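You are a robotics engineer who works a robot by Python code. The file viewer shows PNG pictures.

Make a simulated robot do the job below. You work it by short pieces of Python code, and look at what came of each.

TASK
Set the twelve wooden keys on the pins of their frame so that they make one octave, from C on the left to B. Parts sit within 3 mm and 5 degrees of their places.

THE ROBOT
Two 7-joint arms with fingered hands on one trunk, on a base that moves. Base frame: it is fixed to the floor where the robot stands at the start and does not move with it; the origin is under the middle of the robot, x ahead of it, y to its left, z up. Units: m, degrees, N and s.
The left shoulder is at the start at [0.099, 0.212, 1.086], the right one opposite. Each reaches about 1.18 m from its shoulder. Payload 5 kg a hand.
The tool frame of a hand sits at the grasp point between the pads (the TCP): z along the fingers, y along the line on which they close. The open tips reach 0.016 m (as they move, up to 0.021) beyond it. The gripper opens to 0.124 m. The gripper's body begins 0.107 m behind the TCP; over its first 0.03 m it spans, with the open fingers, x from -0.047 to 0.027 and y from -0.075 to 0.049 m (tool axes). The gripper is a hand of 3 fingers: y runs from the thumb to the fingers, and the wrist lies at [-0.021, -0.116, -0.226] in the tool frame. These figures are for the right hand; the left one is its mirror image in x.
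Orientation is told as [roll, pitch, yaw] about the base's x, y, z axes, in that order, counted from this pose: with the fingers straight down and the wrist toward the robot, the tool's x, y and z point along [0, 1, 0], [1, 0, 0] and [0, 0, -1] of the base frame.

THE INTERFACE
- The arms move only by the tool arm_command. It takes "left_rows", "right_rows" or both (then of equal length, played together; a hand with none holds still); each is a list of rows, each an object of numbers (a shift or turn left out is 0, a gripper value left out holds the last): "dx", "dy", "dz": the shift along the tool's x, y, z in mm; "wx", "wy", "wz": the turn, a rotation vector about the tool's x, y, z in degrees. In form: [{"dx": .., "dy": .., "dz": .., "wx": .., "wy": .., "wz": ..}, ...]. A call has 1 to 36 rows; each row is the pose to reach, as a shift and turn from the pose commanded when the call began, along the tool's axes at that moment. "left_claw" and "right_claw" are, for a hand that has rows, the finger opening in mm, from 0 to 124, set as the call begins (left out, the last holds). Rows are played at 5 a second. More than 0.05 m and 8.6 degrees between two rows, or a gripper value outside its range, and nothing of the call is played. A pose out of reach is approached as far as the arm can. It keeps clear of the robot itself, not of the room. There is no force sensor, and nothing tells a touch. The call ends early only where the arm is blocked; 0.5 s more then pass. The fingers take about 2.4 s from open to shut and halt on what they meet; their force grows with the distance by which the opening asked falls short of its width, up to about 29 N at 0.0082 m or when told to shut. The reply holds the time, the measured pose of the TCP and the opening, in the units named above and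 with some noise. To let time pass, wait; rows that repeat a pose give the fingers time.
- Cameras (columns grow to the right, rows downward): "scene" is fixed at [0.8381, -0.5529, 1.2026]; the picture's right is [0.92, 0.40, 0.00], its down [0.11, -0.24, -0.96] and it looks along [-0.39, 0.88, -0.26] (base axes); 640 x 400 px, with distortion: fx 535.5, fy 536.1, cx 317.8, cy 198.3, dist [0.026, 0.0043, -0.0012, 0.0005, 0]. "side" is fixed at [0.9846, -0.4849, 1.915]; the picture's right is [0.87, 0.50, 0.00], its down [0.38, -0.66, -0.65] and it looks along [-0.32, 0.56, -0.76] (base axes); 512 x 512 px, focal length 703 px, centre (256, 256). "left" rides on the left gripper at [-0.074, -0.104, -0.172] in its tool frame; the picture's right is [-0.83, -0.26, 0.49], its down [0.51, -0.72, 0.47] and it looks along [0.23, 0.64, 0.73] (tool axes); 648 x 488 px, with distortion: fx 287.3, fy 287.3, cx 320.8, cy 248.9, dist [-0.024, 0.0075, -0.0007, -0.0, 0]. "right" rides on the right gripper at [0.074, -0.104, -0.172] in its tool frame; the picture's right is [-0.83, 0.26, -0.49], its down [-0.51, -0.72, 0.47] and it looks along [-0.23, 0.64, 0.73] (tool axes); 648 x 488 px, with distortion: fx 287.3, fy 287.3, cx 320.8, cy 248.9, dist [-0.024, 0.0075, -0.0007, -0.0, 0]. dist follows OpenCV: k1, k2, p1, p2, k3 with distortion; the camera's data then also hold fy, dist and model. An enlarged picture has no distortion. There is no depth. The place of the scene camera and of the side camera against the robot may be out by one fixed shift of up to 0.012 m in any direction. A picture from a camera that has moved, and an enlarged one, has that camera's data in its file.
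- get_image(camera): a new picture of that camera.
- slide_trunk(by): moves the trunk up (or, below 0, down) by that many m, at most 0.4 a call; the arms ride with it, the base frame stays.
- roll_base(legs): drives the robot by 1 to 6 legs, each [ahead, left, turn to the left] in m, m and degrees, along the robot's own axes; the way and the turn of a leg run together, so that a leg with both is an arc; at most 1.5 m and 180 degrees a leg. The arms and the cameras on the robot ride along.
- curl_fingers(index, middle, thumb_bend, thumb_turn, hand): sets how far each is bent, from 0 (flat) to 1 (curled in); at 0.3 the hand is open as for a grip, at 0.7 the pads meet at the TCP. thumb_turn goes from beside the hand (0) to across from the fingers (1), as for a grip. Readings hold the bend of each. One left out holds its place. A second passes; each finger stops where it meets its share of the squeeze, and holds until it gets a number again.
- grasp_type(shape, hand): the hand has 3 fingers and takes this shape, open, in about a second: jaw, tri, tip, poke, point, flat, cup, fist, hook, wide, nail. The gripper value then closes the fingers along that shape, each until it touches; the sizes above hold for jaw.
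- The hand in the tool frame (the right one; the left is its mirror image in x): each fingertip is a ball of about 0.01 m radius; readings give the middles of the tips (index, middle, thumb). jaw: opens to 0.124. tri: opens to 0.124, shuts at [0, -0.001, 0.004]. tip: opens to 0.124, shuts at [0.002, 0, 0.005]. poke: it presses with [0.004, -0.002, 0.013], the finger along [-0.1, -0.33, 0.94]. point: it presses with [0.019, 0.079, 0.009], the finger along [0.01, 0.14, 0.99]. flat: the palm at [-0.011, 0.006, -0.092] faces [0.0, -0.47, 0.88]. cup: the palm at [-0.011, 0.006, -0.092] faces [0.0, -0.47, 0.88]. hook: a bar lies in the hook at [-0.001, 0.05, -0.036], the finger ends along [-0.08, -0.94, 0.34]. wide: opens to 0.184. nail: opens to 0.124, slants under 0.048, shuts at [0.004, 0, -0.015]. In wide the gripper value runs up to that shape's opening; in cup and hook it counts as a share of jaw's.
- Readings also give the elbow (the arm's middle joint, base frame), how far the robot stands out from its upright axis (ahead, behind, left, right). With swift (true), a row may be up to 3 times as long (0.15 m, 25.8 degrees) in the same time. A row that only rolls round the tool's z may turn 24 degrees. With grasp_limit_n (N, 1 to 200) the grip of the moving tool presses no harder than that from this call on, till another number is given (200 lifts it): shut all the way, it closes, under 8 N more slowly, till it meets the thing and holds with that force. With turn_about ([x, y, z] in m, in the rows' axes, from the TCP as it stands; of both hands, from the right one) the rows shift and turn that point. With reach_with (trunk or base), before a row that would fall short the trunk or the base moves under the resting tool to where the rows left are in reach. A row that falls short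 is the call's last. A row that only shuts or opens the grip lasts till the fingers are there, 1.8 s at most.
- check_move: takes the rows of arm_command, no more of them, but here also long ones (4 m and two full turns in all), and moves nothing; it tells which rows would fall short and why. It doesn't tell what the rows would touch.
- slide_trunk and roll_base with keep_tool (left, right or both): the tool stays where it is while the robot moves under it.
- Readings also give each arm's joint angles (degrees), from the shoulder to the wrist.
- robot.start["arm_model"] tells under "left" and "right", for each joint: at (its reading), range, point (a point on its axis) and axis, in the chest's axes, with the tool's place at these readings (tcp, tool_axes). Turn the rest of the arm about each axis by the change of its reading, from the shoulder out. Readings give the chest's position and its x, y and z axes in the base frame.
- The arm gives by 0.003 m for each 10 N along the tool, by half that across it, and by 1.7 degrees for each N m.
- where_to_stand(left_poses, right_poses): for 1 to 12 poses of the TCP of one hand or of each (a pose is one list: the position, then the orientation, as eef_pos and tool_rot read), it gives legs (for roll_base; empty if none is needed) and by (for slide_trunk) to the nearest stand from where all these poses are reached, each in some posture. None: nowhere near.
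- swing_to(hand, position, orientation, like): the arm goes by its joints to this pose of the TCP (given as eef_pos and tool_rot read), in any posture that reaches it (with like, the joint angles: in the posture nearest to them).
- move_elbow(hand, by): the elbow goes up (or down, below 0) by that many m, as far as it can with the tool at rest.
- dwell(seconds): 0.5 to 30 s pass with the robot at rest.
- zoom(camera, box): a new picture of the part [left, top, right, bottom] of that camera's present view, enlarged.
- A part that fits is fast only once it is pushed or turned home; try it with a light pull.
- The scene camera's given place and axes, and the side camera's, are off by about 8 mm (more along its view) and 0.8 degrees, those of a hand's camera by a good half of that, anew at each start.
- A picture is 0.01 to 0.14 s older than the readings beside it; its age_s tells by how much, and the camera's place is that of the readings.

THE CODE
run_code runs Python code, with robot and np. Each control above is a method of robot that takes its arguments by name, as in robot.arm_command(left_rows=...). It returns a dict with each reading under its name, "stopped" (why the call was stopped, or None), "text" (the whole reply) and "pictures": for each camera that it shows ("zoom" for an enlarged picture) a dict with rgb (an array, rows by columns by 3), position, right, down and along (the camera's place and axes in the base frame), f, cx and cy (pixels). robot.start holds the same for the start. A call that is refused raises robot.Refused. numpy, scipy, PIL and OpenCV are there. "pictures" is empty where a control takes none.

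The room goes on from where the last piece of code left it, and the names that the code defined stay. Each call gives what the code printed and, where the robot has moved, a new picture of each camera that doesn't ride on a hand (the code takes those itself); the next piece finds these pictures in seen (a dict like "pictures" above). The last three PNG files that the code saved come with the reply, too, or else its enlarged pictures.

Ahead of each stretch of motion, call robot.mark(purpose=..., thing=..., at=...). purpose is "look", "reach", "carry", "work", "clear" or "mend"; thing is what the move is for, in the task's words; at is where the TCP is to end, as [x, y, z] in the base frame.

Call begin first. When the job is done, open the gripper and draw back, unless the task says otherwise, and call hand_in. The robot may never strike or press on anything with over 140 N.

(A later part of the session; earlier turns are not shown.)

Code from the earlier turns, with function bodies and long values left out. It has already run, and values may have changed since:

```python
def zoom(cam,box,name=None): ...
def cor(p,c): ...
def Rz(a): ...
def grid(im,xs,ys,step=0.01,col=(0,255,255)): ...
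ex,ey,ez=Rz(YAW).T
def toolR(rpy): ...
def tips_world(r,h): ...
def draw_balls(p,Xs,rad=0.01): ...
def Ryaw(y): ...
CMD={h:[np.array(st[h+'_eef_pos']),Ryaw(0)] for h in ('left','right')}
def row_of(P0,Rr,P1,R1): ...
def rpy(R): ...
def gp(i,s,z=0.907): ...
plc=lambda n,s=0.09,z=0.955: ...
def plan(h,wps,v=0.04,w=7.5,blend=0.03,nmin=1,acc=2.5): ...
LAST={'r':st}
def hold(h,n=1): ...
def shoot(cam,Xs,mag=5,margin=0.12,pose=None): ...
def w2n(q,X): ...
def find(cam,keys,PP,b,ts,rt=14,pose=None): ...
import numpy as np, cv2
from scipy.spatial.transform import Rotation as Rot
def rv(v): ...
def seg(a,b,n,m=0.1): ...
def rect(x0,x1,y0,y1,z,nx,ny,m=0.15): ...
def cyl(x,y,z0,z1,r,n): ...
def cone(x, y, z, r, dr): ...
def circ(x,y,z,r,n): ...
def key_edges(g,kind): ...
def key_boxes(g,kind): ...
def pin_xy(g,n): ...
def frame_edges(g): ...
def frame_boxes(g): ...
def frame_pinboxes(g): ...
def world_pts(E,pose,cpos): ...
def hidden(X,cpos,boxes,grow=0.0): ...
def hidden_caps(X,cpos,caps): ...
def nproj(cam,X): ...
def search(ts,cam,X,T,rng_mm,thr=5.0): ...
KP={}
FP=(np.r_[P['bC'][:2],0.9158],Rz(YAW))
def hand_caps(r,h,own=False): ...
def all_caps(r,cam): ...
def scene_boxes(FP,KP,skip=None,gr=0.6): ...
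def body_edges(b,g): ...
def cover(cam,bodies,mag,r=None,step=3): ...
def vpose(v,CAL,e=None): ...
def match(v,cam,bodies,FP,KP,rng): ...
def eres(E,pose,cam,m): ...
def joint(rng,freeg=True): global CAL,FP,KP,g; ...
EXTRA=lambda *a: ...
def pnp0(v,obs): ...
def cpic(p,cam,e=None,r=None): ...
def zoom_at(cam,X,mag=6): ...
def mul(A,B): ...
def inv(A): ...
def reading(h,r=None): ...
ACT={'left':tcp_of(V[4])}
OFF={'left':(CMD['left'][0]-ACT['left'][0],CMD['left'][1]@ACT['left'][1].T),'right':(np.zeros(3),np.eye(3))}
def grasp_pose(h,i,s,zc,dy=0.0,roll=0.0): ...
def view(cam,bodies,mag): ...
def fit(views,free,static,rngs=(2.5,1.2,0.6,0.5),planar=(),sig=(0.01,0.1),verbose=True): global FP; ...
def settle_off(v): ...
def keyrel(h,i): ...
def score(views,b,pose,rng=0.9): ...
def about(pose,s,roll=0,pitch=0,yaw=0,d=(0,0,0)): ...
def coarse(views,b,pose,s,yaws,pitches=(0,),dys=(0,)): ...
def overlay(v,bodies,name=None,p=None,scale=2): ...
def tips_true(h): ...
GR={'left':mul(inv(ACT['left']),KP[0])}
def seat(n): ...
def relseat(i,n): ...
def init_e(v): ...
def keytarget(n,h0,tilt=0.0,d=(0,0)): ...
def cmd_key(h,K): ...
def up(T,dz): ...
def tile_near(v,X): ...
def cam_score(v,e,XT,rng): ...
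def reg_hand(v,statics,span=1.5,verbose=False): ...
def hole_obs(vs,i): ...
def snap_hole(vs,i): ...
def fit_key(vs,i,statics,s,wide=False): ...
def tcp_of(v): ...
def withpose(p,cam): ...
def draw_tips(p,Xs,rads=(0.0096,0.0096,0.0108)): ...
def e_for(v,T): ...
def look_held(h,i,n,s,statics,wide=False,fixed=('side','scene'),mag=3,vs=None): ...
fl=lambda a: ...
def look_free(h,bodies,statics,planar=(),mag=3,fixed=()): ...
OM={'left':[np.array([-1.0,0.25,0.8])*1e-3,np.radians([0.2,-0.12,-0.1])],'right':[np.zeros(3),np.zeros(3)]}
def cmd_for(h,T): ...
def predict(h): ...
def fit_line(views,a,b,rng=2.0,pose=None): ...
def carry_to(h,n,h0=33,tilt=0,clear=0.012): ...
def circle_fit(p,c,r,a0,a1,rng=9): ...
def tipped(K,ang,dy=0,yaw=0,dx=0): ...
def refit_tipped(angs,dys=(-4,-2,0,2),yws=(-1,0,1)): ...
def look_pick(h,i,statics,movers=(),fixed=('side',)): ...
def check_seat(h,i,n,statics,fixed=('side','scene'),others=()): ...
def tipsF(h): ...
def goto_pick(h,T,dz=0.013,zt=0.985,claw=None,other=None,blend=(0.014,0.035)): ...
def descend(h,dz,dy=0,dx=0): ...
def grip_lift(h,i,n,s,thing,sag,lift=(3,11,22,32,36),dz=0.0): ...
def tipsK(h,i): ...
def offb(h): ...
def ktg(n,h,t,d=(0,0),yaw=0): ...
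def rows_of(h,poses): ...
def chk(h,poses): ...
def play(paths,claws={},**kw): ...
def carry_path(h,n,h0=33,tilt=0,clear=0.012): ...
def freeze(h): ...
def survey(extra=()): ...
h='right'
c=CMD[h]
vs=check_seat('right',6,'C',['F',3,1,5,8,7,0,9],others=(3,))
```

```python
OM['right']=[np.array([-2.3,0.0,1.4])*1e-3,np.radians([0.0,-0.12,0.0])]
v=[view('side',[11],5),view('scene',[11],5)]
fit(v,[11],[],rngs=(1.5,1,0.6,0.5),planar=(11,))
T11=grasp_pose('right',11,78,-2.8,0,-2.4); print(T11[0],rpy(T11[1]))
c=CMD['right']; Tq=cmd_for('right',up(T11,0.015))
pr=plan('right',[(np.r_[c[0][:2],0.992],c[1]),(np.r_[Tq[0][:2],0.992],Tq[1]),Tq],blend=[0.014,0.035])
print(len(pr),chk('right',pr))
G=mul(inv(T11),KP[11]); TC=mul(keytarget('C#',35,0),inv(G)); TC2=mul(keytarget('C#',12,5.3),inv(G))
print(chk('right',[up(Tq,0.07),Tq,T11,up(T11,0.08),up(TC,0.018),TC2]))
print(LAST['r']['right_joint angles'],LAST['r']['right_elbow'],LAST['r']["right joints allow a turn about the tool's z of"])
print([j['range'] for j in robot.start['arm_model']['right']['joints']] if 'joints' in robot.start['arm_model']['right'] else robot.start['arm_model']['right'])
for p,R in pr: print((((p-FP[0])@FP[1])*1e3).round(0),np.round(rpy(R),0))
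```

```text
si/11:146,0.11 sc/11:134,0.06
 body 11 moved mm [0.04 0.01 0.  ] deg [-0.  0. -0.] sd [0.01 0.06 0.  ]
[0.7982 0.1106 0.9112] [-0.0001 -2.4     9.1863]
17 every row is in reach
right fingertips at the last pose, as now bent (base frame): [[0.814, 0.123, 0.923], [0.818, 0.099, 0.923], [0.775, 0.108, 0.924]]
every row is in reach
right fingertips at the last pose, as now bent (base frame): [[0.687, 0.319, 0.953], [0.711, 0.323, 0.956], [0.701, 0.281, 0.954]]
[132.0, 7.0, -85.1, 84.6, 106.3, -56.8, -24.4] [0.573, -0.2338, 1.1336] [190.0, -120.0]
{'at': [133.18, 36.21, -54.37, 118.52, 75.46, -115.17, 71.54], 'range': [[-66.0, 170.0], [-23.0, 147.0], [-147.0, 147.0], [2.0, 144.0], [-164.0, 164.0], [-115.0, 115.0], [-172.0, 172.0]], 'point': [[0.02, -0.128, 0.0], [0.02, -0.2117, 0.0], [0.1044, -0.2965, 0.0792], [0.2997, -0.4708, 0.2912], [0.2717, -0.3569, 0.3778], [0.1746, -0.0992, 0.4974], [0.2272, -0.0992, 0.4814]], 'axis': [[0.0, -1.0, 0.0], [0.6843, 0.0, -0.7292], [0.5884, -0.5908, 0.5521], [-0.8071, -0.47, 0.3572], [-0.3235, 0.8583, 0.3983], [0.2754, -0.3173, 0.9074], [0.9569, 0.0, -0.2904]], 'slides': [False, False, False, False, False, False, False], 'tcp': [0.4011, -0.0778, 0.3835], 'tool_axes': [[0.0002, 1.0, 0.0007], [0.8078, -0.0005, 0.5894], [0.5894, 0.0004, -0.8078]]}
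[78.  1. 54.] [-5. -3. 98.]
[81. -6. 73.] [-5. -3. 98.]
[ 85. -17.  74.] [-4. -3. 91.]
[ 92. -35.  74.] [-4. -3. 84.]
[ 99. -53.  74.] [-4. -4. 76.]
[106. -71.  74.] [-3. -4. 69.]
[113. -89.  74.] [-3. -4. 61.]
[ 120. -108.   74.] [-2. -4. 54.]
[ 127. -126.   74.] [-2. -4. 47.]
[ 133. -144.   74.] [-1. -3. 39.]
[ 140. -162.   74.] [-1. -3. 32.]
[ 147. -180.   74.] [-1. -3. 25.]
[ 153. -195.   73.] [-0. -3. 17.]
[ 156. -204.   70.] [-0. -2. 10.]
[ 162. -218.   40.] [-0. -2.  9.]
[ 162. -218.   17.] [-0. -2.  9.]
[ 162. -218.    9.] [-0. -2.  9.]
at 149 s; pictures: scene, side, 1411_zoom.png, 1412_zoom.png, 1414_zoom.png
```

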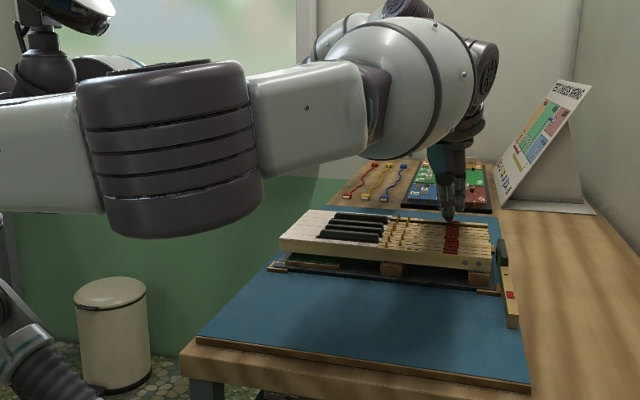

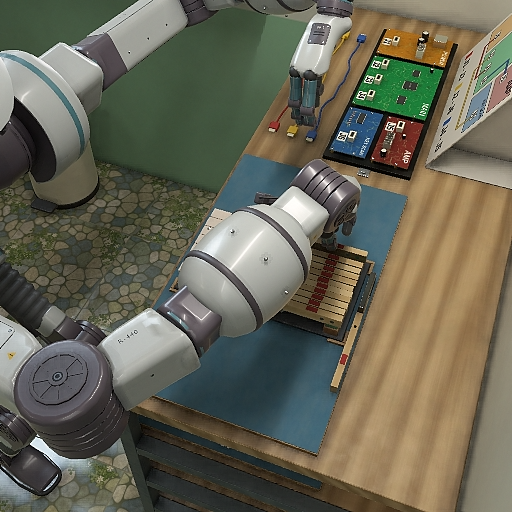

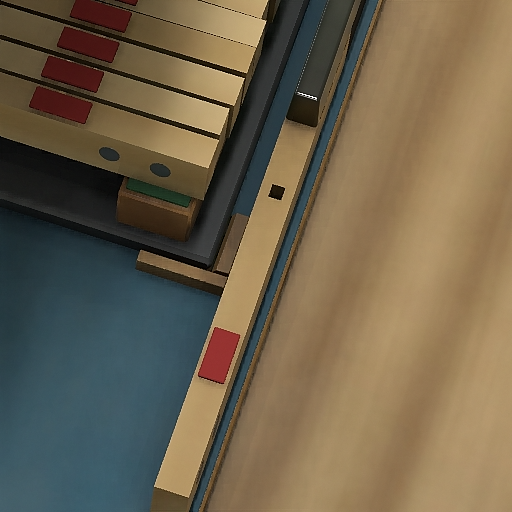

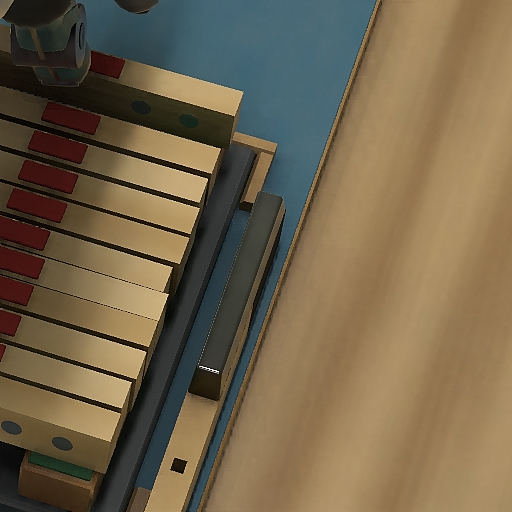

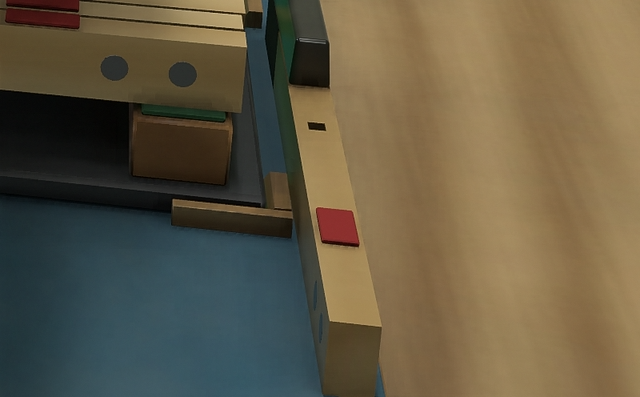

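```python
pr=plan('right',[(np.r_[c[0][:2],0.982],c[1]),(np.r_[Tq[0][:2],0.982],Tq[1]),Tq],blend=[0.010,0.03])
robot.mark(purpose='reach',thing='black key (C sharp)',at=fl(T11[0]))
play({'right':pr},{'right':19})
h='right'
predict(h); v=view(h,[11,'F',4],3); v['e']=e_for(v,ACT[h]); reg_hand(v,['F',11,4,2,10,9,0]); settle_off(v); keyrel(h,11); print(OFF[h][0]*1e3,Rot.from_matrix(OFF[h][1]).as_rotvec(degrees=True))
overlay(v,[11,4,'F'],'a.png')
```

```text
right t 152.9 rows 17 pos [0.7958, 0.1104, 0.9261] err mm [-0.2  0.9 -1.3] deg [ 0.17  0.26 -0.05] w 0.0203
tips in key frame (index, middle, thumb) mm [[70.6, 18.1, 10.7], [93.8, 18.4, 10.4], [77.8, -21.3, 11.6]]
[-1.6032 -0.2854  2.7013] [-0.1695 -0.2485 -0.1056]
at 153 s; pictures: scene, side, a.png
```

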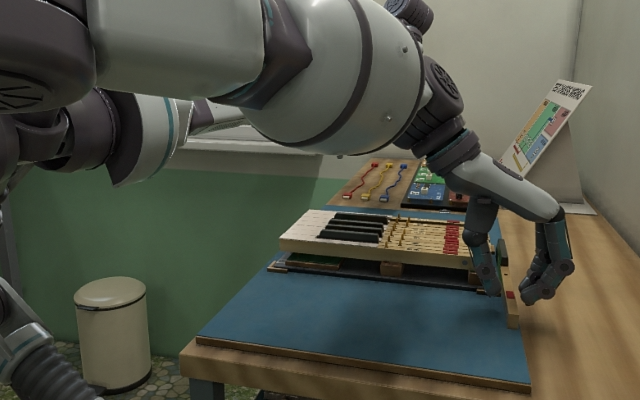

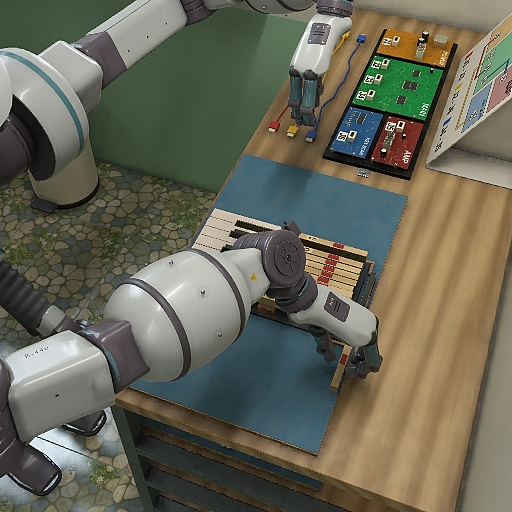

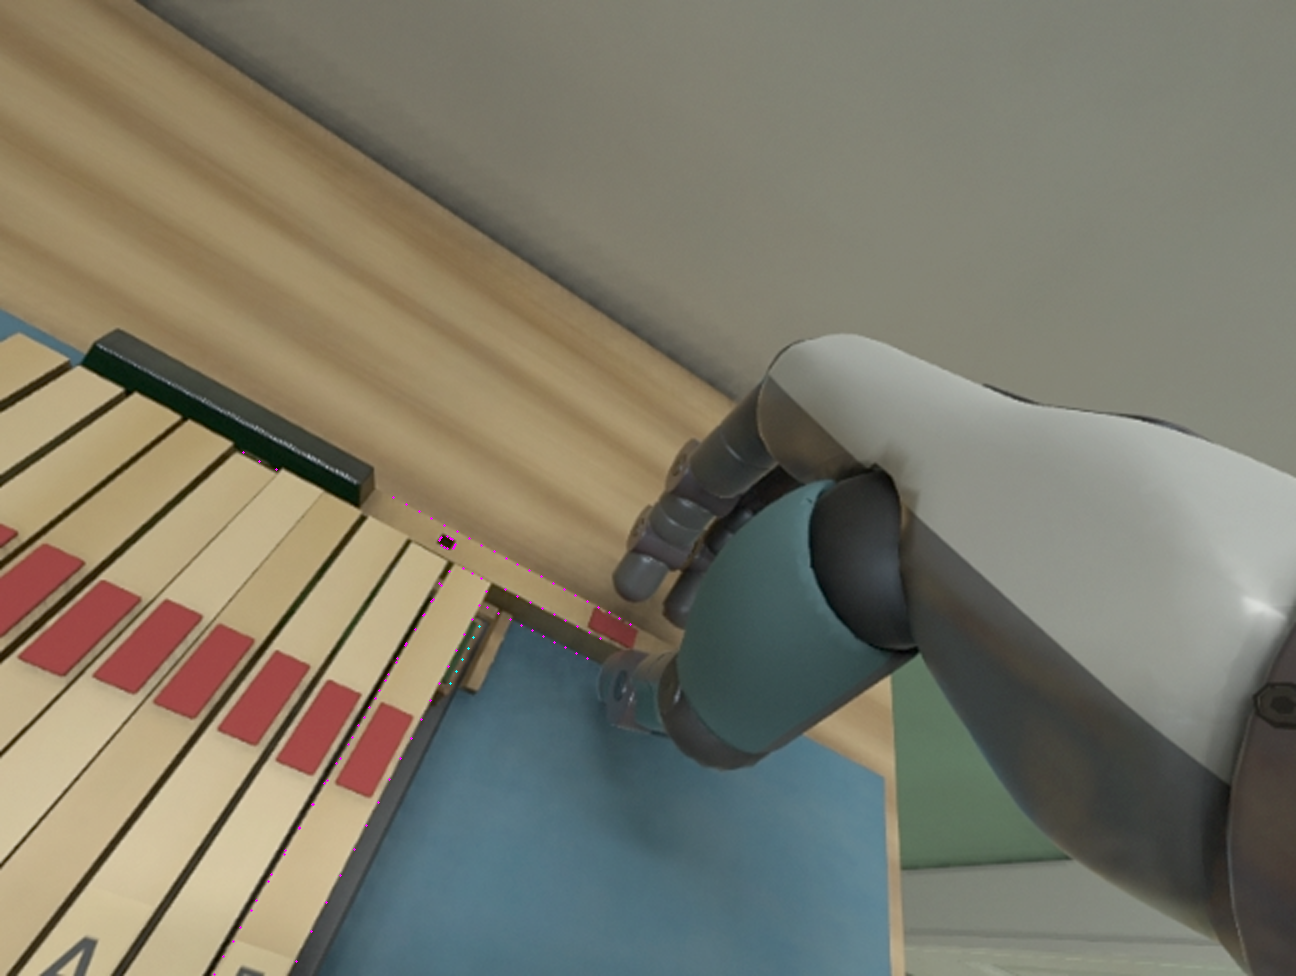

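```python
descend('right',13.6,dx=0.9)
predict(h); v=view(h,[11,'F',4],3); v['e']=e_for(v,ACT[h]); reg_hand(v,['F',11,4,2,10,9,0]); settle_off(v); keyrel(h,11); print(OFF[h][0]*1e3,Rot.from_matrix(OFF[h][1]).as_rotvec(degrees=True))
overlay(v,[11,4,'F'],'a.png')
z=zoom('scene',[450,220,590,340],'b.png')
```

```text
right t 153.9 rows 4 pos [0.7952, 0.1108, 0.9139] err mm [-1.7  1.1  0.1] deg [ 0.17  0.26 -0.05] w 0.0203
tips in key frame (index, middle, thumb) mm [[70.9, 19.1, -2.2], [94.1, 19.4, -2.6], [78.1, -20.3, -1.3]]
[-1.7271  0.0079  2.0232] [-0.1295 -0.2799 -0.114 ]
at 154 s; pictures: scene, side, a.png, b.png
```

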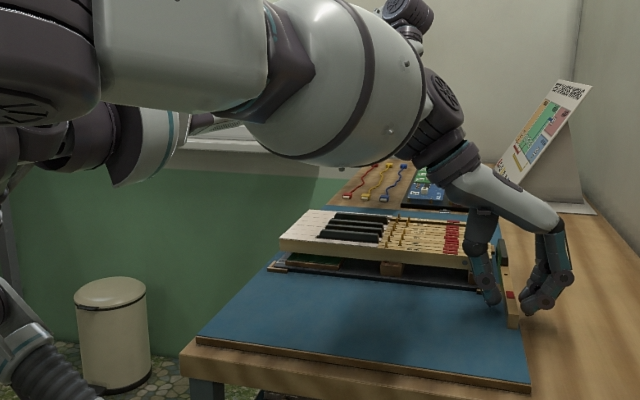

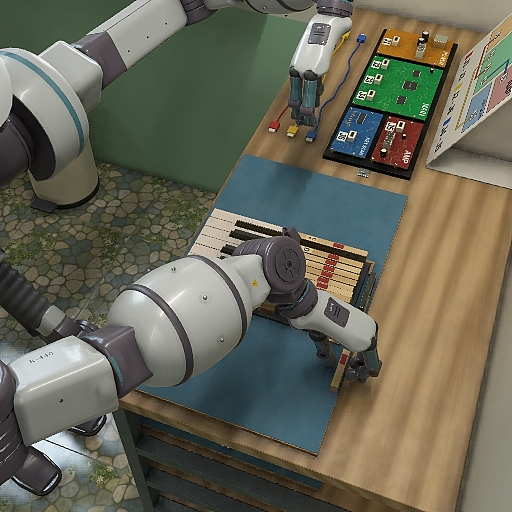

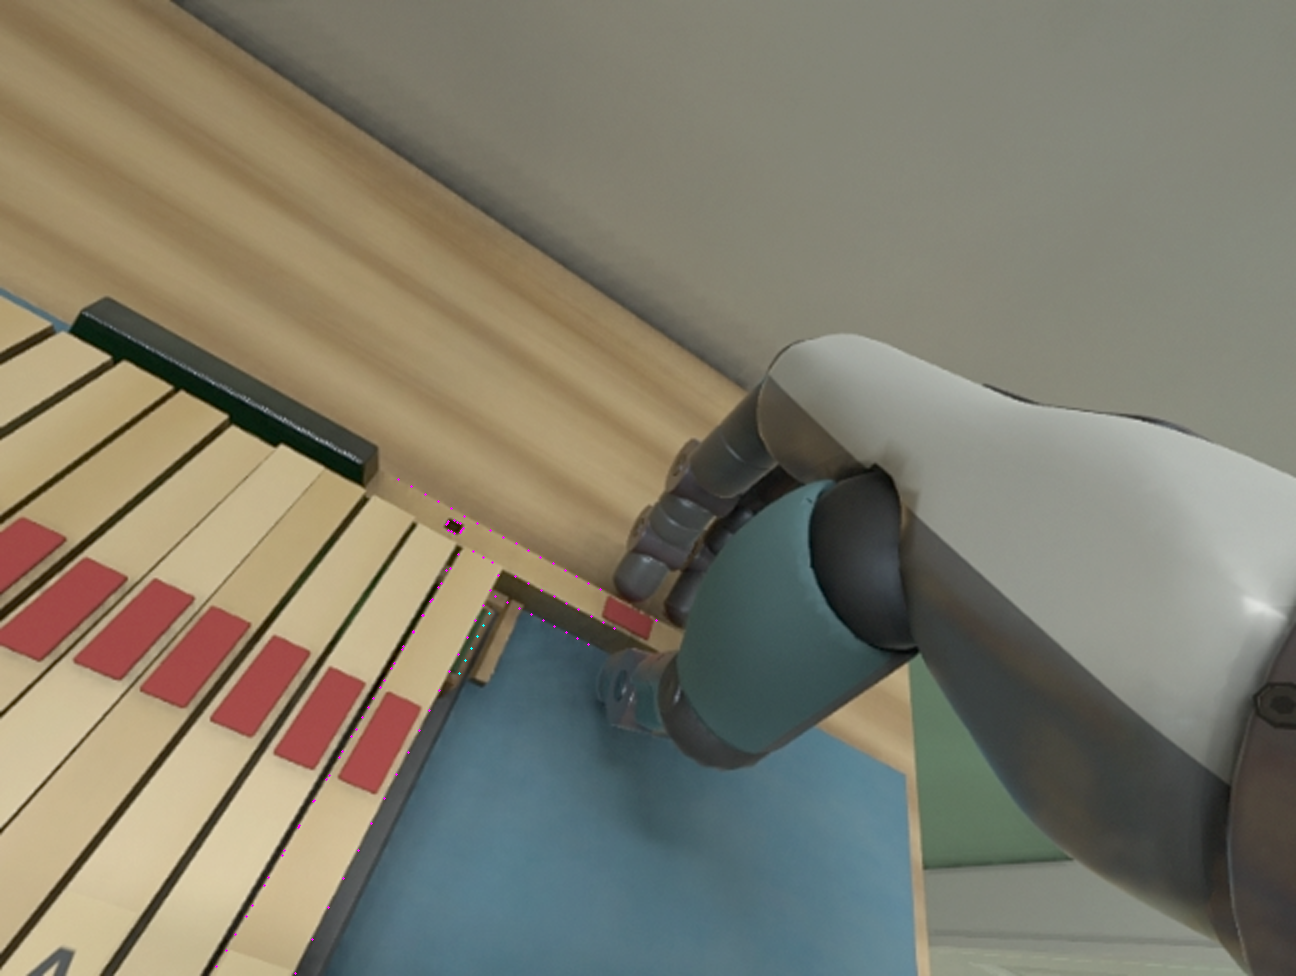

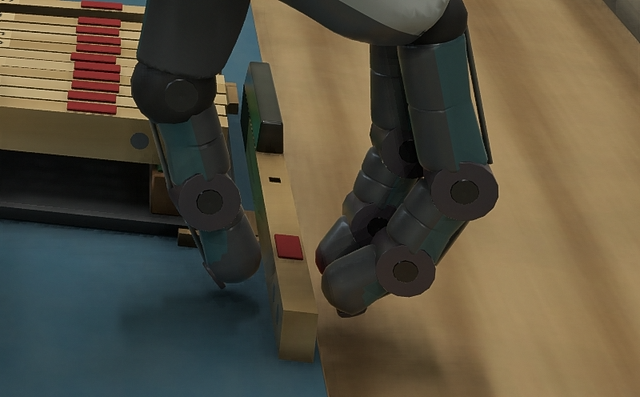

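```python
grip_lift('right',11,'C#',78,'black key (C sharp)',-1.5,lift=(3,11,25,42,56,63,65),dz=0.7)
vs=look_held('right',11,'C#',78,['F',4,2,10,9,0,7,8,1],wide=True)
overlay(vs[0],[11,'F',4,2,10,9,0,7,8,1],'a.png'); overlay(vs[1],[11],'b.png')
```

```text
right t 155.2 rows 3 pos [0.7967, 0.1107, 0.912] err mm [-0.2  1.  -1.1] deg [ 0.17  0.26 -0.05] w 0.0042
right t 157.1 rows 7 pos [0.7959, 0.1111, 0.9778] err mm [-1.   1.4 -0.3] deg [ 0.17  0.26 -0.05] w 0.0049
[[0.0081, 0.0115, 0.0048], [-0.0162, 0.0117, 0.0033], [0.0, -0.0152, 0.0036]]
coarse [(69.1, 0.7, -0.7, 0.0), (66.8, 0.7, 0.7, -1.5), (66.7, 0.7, 0.0, 0.0)]
ri/11:96,0.08 ri/F:6,1.56 ri/4:34,0.86 ri/2:32,0.17 ri/10:17,0.36 ri/9:13,0.85 ri/0:4,0.12 ri/7:14,0.06 ri/8:26,0.20 ri/1:25,0.12 si/11:26,0.13 sc/11:38,0.07
right e mm [-0.06  0.1  -0.32] deg [0.06 0.03 0.01]
 body 11 moved mm [-0.   -0.04  0.03] deg [ 0.01 -0.02  0.  ] sd [0.04 0.05 0.08]
 hole check [('right', [-0.04, -0.07])]
tips in key frame (index, middle, thumb) mm [[70.8, 13.1, -3.2], [95.1, 13.1, -2.4], [78.7, -13.7, -3.3]]
 cmd-act mm [-1.07  0.51  2.67] [-0.12 -0.31 -0.07]
key 11 vs seat C# : hole top [ 143.11 -125.39   35.35] hole bottom [ 143.12 -125.88   35.36] front mortise [239.8  -27.92  32.82] rpy [  0.    -1.48 -89.23]
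at 157 s; pictures: scene, side, a.png, b.png
```

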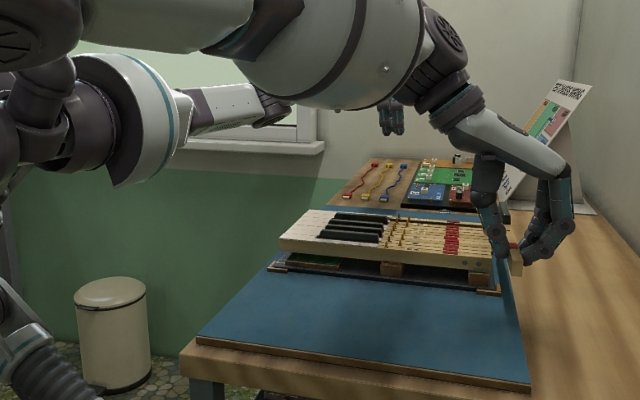

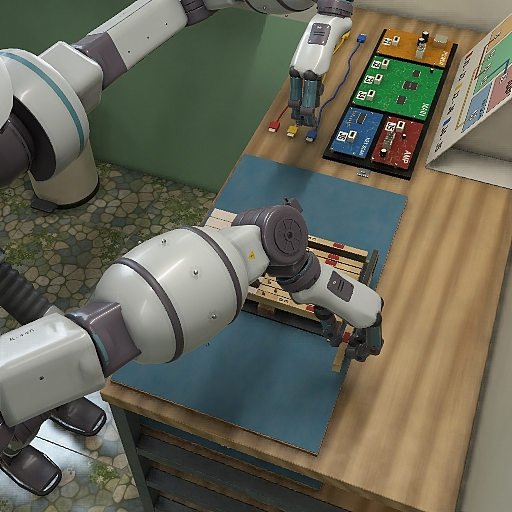

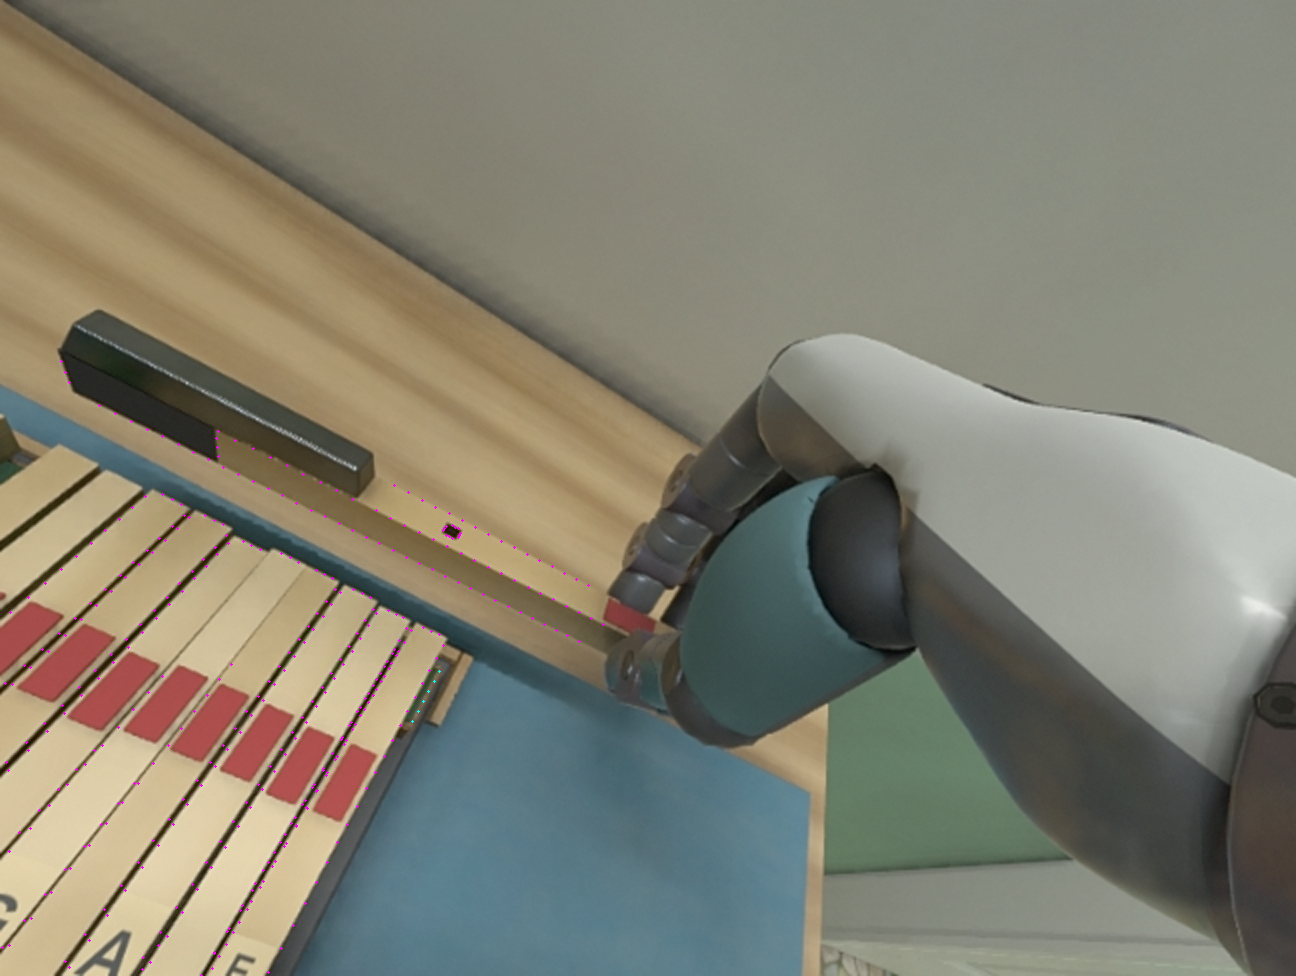

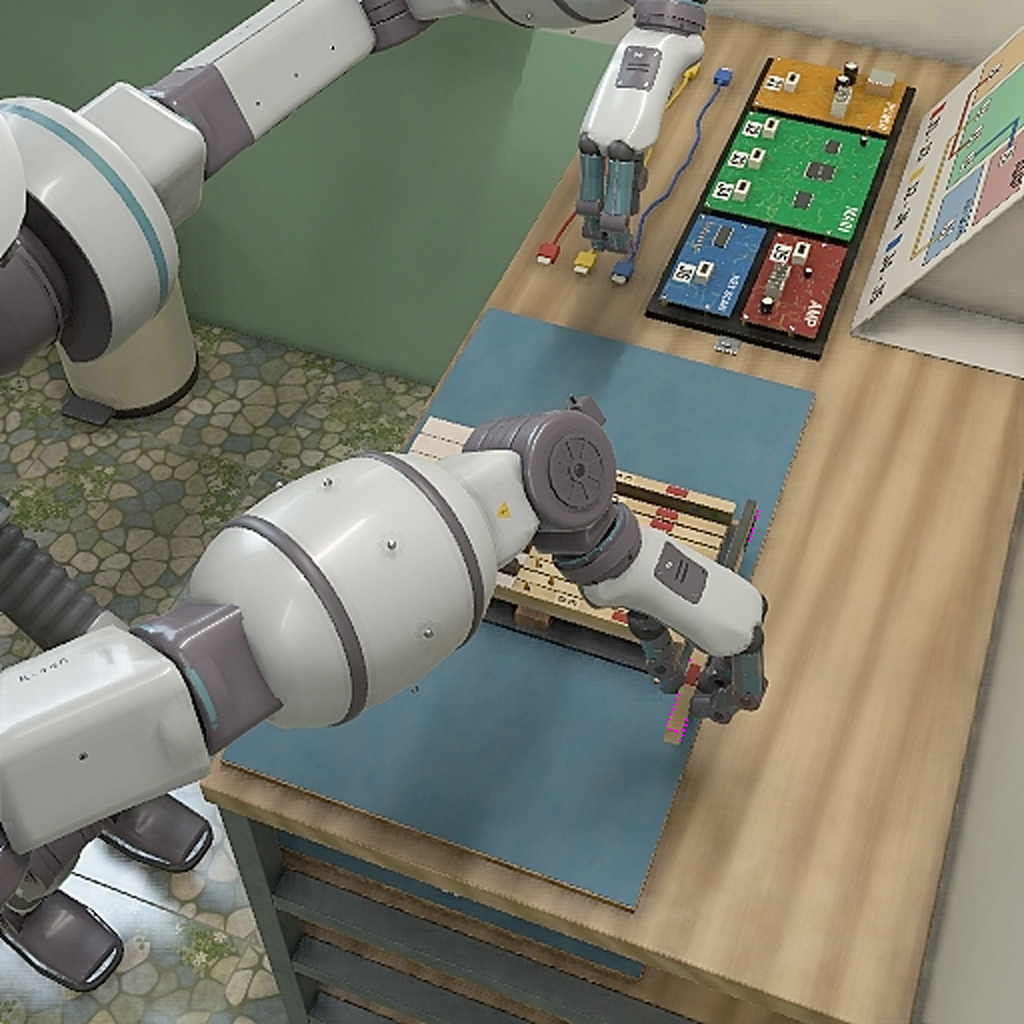

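```python
OM['right']=[np.array([-3.3,-0.4,0.95])*1e-3,np.radians([0.05,-0.2,-0.1])]
OFF['right']=[OM['right'][0].copy(),rv(OM['right'][1])] if isinstance(OFF['right'],list) else (OM['right'][0].copy(),rv(OM['right'][1]))
p=carry_path('right','C#',35,0,0.014); print(len(p),chk('right',p))
for T in p:
    K=mul((T[0]-OM['right'][0],T[1]),GR['right']); nose=K[0]+K[1]@np.array([-0.122,0,-0.019]); tail=K[0]+K[1]@np.array([0.124,0,-0.019])
    print((((nose-FP[0])@FP[1])*1e3).round(0),(((tail-FP[0])@FP[1])*1e3).round(0))
```

```text
16 every row is in reach
right fingertips at the last pose, as now bent (base frame): [[0.688, 0.313, 0.97], [0.712, 0.317, 0.971], [0.7, 0.288, 0.97]]
[162. -17.  40.] [ 165. -263.   47.]
[149. -10.  43.] [ 165. -255.   50.]
[122.   0.  43.] [ 165. -242.   50.]
[93. 11. 44.] [ 165. -224.   50.]
[64. 18. 44.] [ 165. -206.   50.]
[37. 23. 45.] [ 165. -187.   50.]
[11. 25. 45.] [ 164. -168.   50.]
[-13.  24.  45.] [ 163. -148.   50.]
[-34.  22.  46.] [ 161. -127.   50.]
[-54.  18.  46.] [ 159. -107.   49.]
[-70.  12.  47.] [156. -85.  49.]
[-84.   5.  47.] [152. -64.  49.]
[-95.  -3.  48.] [148. -42.  49.]
[-102.  -12.   48.] [144. -23.  49.]
[-104.  -14.   41.] [142. -15.  42.]
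[-104.  -14.   34.] [142. -15.  35.]
at 157 s; pictures: scene, side
```

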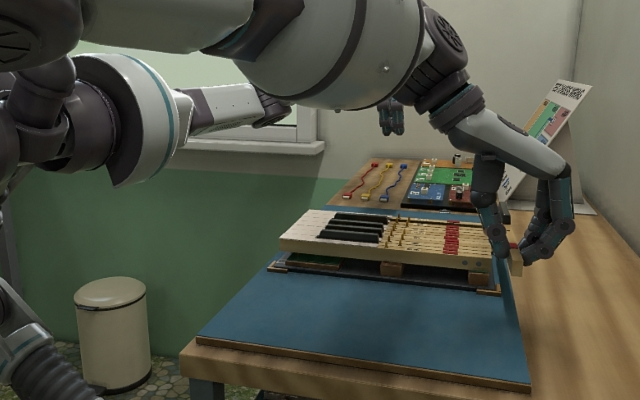

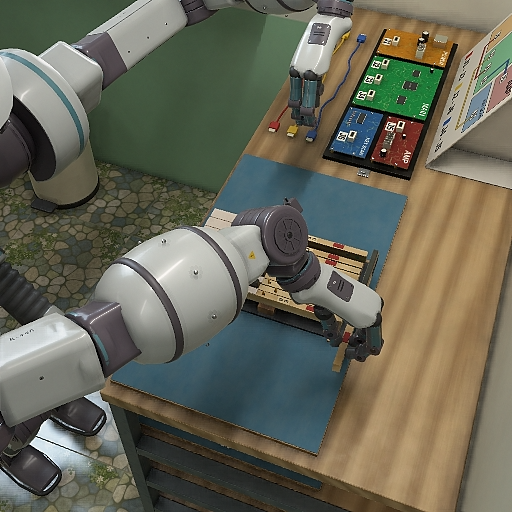

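```python
play({'right':p})
vs=look_held('right',11,'C#',78,['F',6,3,1,5,8,7,0,9],fixed=('side','scene'),wide=True)
tipsF('right');overlay(vs[0],[11,'F',3,6],'a.png')
```

```text
right t 160.7 rows 16 pos [0.7001, 0.3026, 0.975] err mm [3. 1. 1.] deg [ 0.09 -0.23 -0.11] w 0.0048
coarse [(103.5, 1.4, 0.0, 0.0), (102.1, 0.7, 0.0, 0.0), (102.0, 2.1, 0.0, 1.5)]
ri/11:97,0.13 ri/F:27,0.50 ri/6:41,0.13 ri/3:90,0.14 ri/1:111,0.22 ri/5:81,0.13 ri/8:93,0.16 ri/7:72,0.19 ri/0:75,0.30 ri/9:98,0.31 sc/11:116,0.07
right e mm [ 1.1  -1.23 -0.39] deg [-0.33  0.03 -0.01]
 body 11 moved mm [ 0.07  0.03 -0.  ] deg [-0.01  0.01  0.01] sd [0.04 0.03 0.03]
 hole check [('right', [-0.03, -0.06]), ('scene', [-0.1, 0.37])]
tips in key frame (index, middle, thumb) mm [[71.0, 13.2, -3.2], [94.6, 13.0, -4.7], [79.3, -13.5, -3.6]]
 cmd-act mm [-3.68 -1.13  0.83] [0.18 0.09 0.03]
key 11 vs seat C# : hole top [ 0.45 -0.52 34.7 ] hole bottom [ 0.56 -0.69 34.7 ] front mortise [ 0.58 -2.17 34.12] rpy [-0.54 -0.34  0.87]
tips vs frame [[89.3, -0.7, 50.7], [112.9, -0.6, 49.4], [97.9, -27.3, 50.6]]
at 161 s; pictures: scene, side, a.png
```

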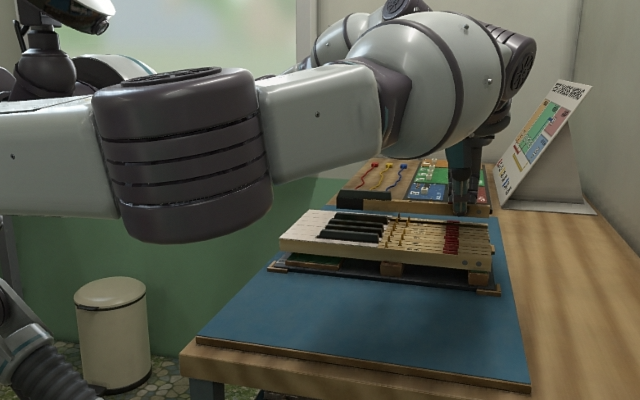

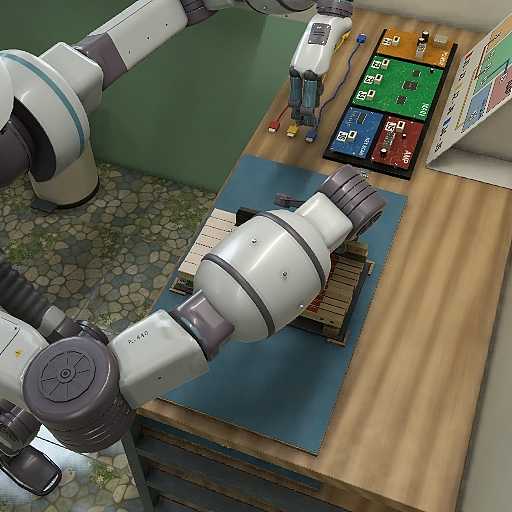

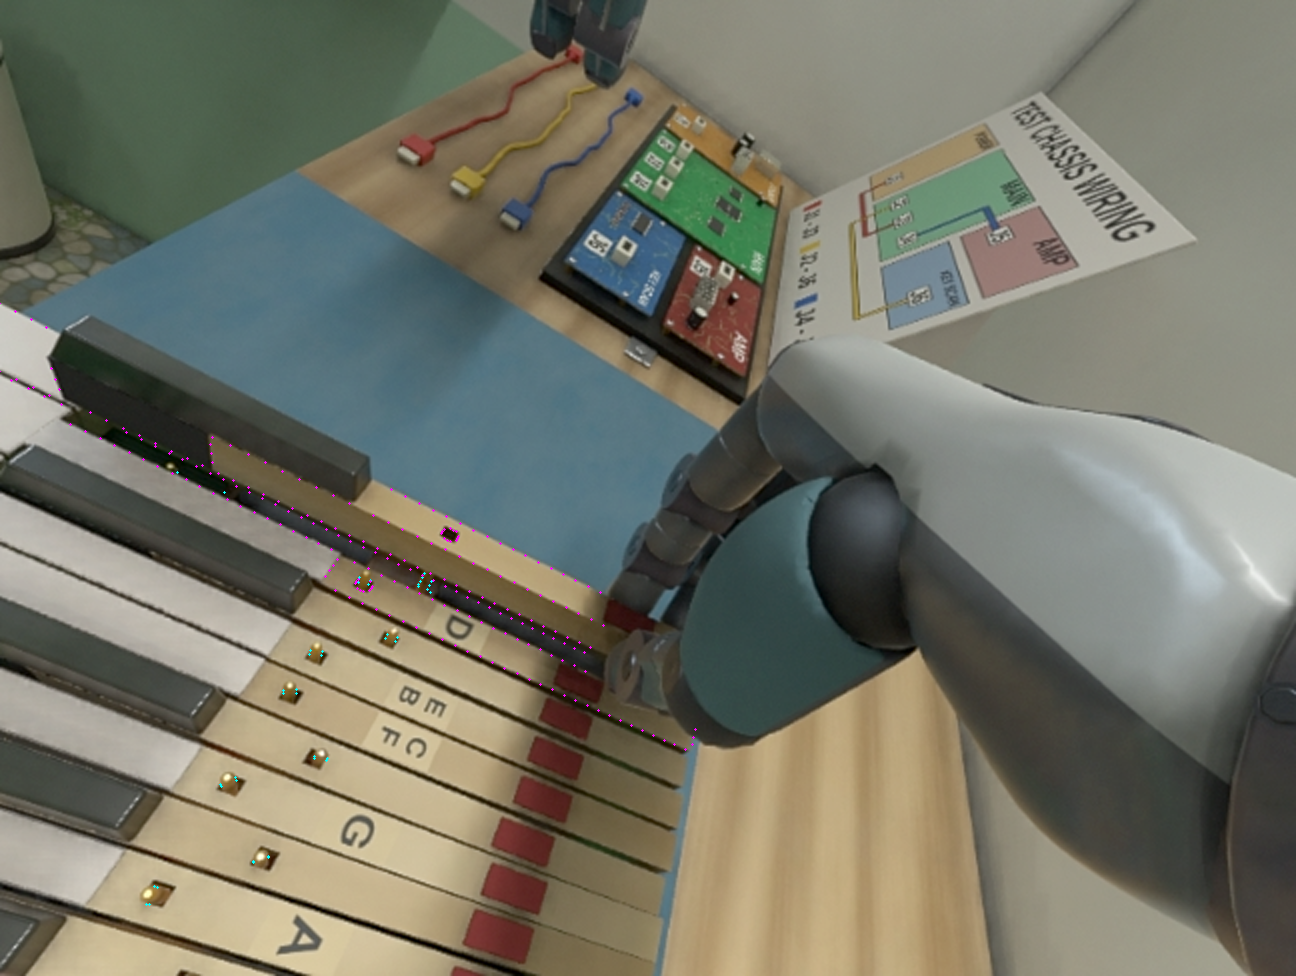

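```python
OM['right']=[np.array([-2.7,-0.5,0.9])*1e-3,np.radians([0.1,-0.15,-0.05])]
play({h:[cmd_key(h,ktg('C#',z,0,(0.2,0))) for z in (33.3,31,28,25.5,23.8,23.2)]})
vs=look_held('right',11,'C#',78,['F',6,3,1,5,8,7,0,9],fixed=('scene',))
tipsF('right');overlay(vs[0],[11,'F',3,6],'a.png')
```

```text
right t 162.0 rows 6 pos [0.6967, 0.3025, 0.9628] err mm [-0.6  1.5  0.7] deg [0.28 0.05 0.01] w 0.0048
ri/11:97,0.08 ri/F:21,0.50 ri/6:2,0.45 ri/3:78,0.13 ri/1:110,0.19 ri/5:81,0.08 ri/8:92,0.13 ri/7:72,0.20 ri/0:75,0.27 ri/9:96,0.40 sc/11:110,0.18
right e mm [ 1.16 -0.71  0.72] deg [-0.48  0.04  0.04]
 body 11 moved mm [ 0.1   0.01 -0.01] deg [0.12 0.02 0.04] sd [0.04 0.03 0.03]
 hole check [('right', [-0.04, -0.01]), ('scene', [-0.16, -0.01])]
tips in key frame (index, middle, thumb) mm [[70.9, 13.4, -3.7], [94.5, 13.0, -4.6], [79.0, -13.4, -3.9]]
 cmd-act mm [-2.18 -1.01  0.49] [ 0.28 -0.06 -0.09]
key 11 vs seat C# : hole top [-0.68 -0.57 25.57] hole bottom [-1.09 -0.6  25.57] front mortise [-1.06 -1.47 27.7 ] rpy [-0.07  1.25  0.51]
tips vs frame [[88.0, -1.0, 39.3], [111.6, -1.2, 37.8], [96.3, -27.7, 38.9]]
at 162 s; pictures: scene, side, a.png
```

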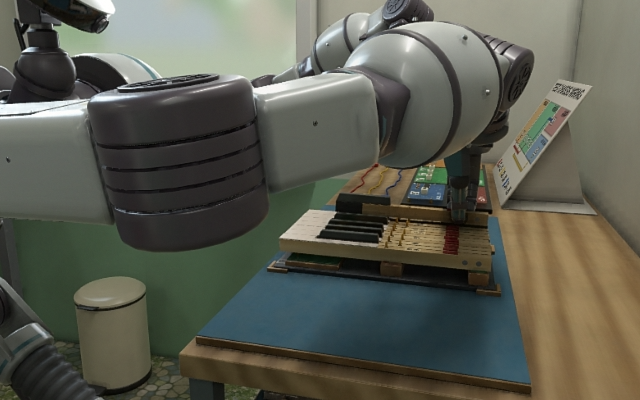

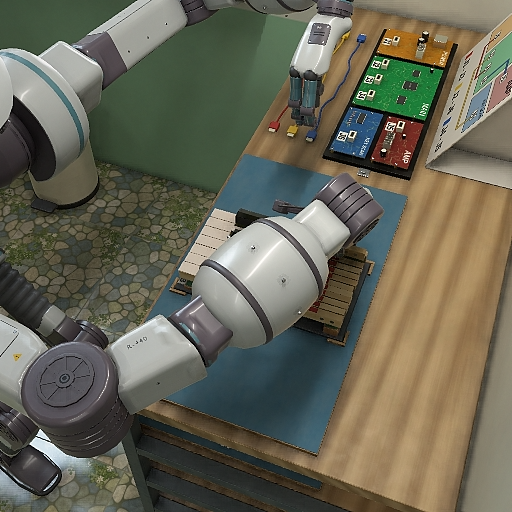

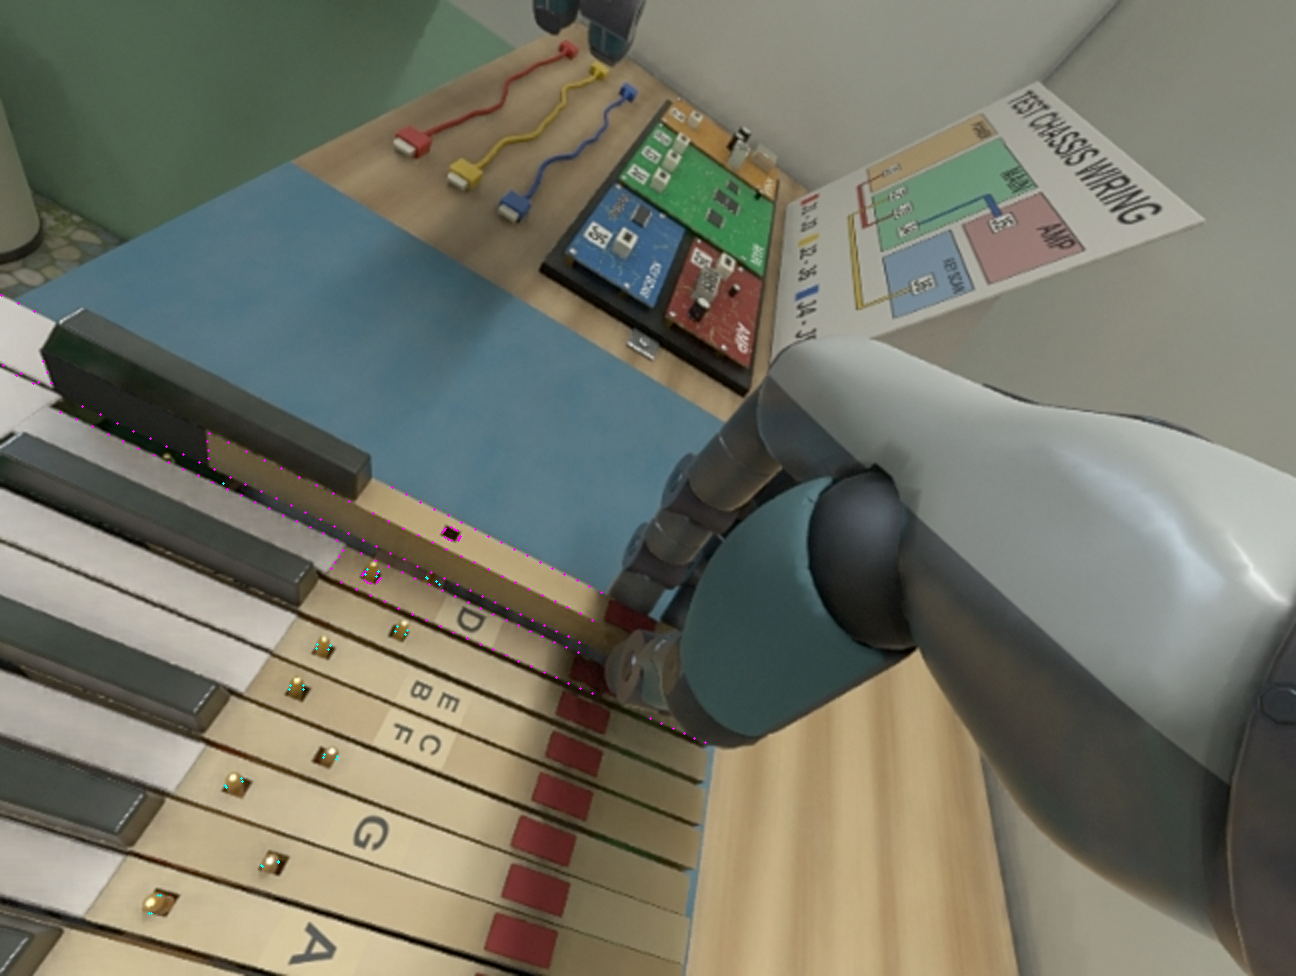

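```python
c=CMD[h]; P=KP[11][0]; Rr=Rz(-0.5)
T=(P+Rr@(c[0]-P)+(ex*1.1+ey*0.6)*1e-3,Rr@c[1])
play({h:[T,T]})
vs=look_held('right',11,'C#',78,['F',6,3,1,5,8,7,0,9],fixed=('scene',))
tipsF('right');overlay(vs[0],[11,'F',3,6],'a.png')
```

```text
right t 162.8 rows 2 pos [0.6988, 0.3033, 0.9622] err mm [0.4 2.2 0.1] deg [0.28 0.05 0.01] w 0.0048
ri/11:99,0.12 ri/F:21,0.46 ri/6:3,0.55 ri/3:80,0.12 ri/1:109,0.21 ri/5:81,0.10 ri/8:92,0.13 ri/7:71,0.23 ri/0:74,0.26 ri/9:92,0.32 sc/11:100,0.20
right e mm [ 0.94 -0.84 -0.24] deg [-0.41  0.07 -0.04]
 body 11 moved mm [ 0.    0.02 -0.02] deg [-0.07 -0.01  0.  ] sd [0.04 0.03 0.03]
 hole check [('right', [-0.04, -0.06]), ('scene', [0.03, 0.21])]
tips in key frame (index, middle, thumb) mm [[71.0, 13.4, -3.5], [94.6, 13.0, -4.9], [79.0, -13.4, -3.8]]
 cmd-act mm [-2.11 -1.28  1.74] [ 0.18 -0.06 -0.1 ]
key 11 vs seat C# : hole top [ 0.22  0.24 22.64] hole bottom [ 0.2   0.26 22.64] front mortise [ 0.2   0.14 22.76] rpy [0.05 0.07 0.07]
tips vs frame [[89.2, -0.7, 38.0], [112.8, -1.1, 36.5], [97.3, -27.5, 37.6]]
at 163 s; pictures: scene, side, a.png
```

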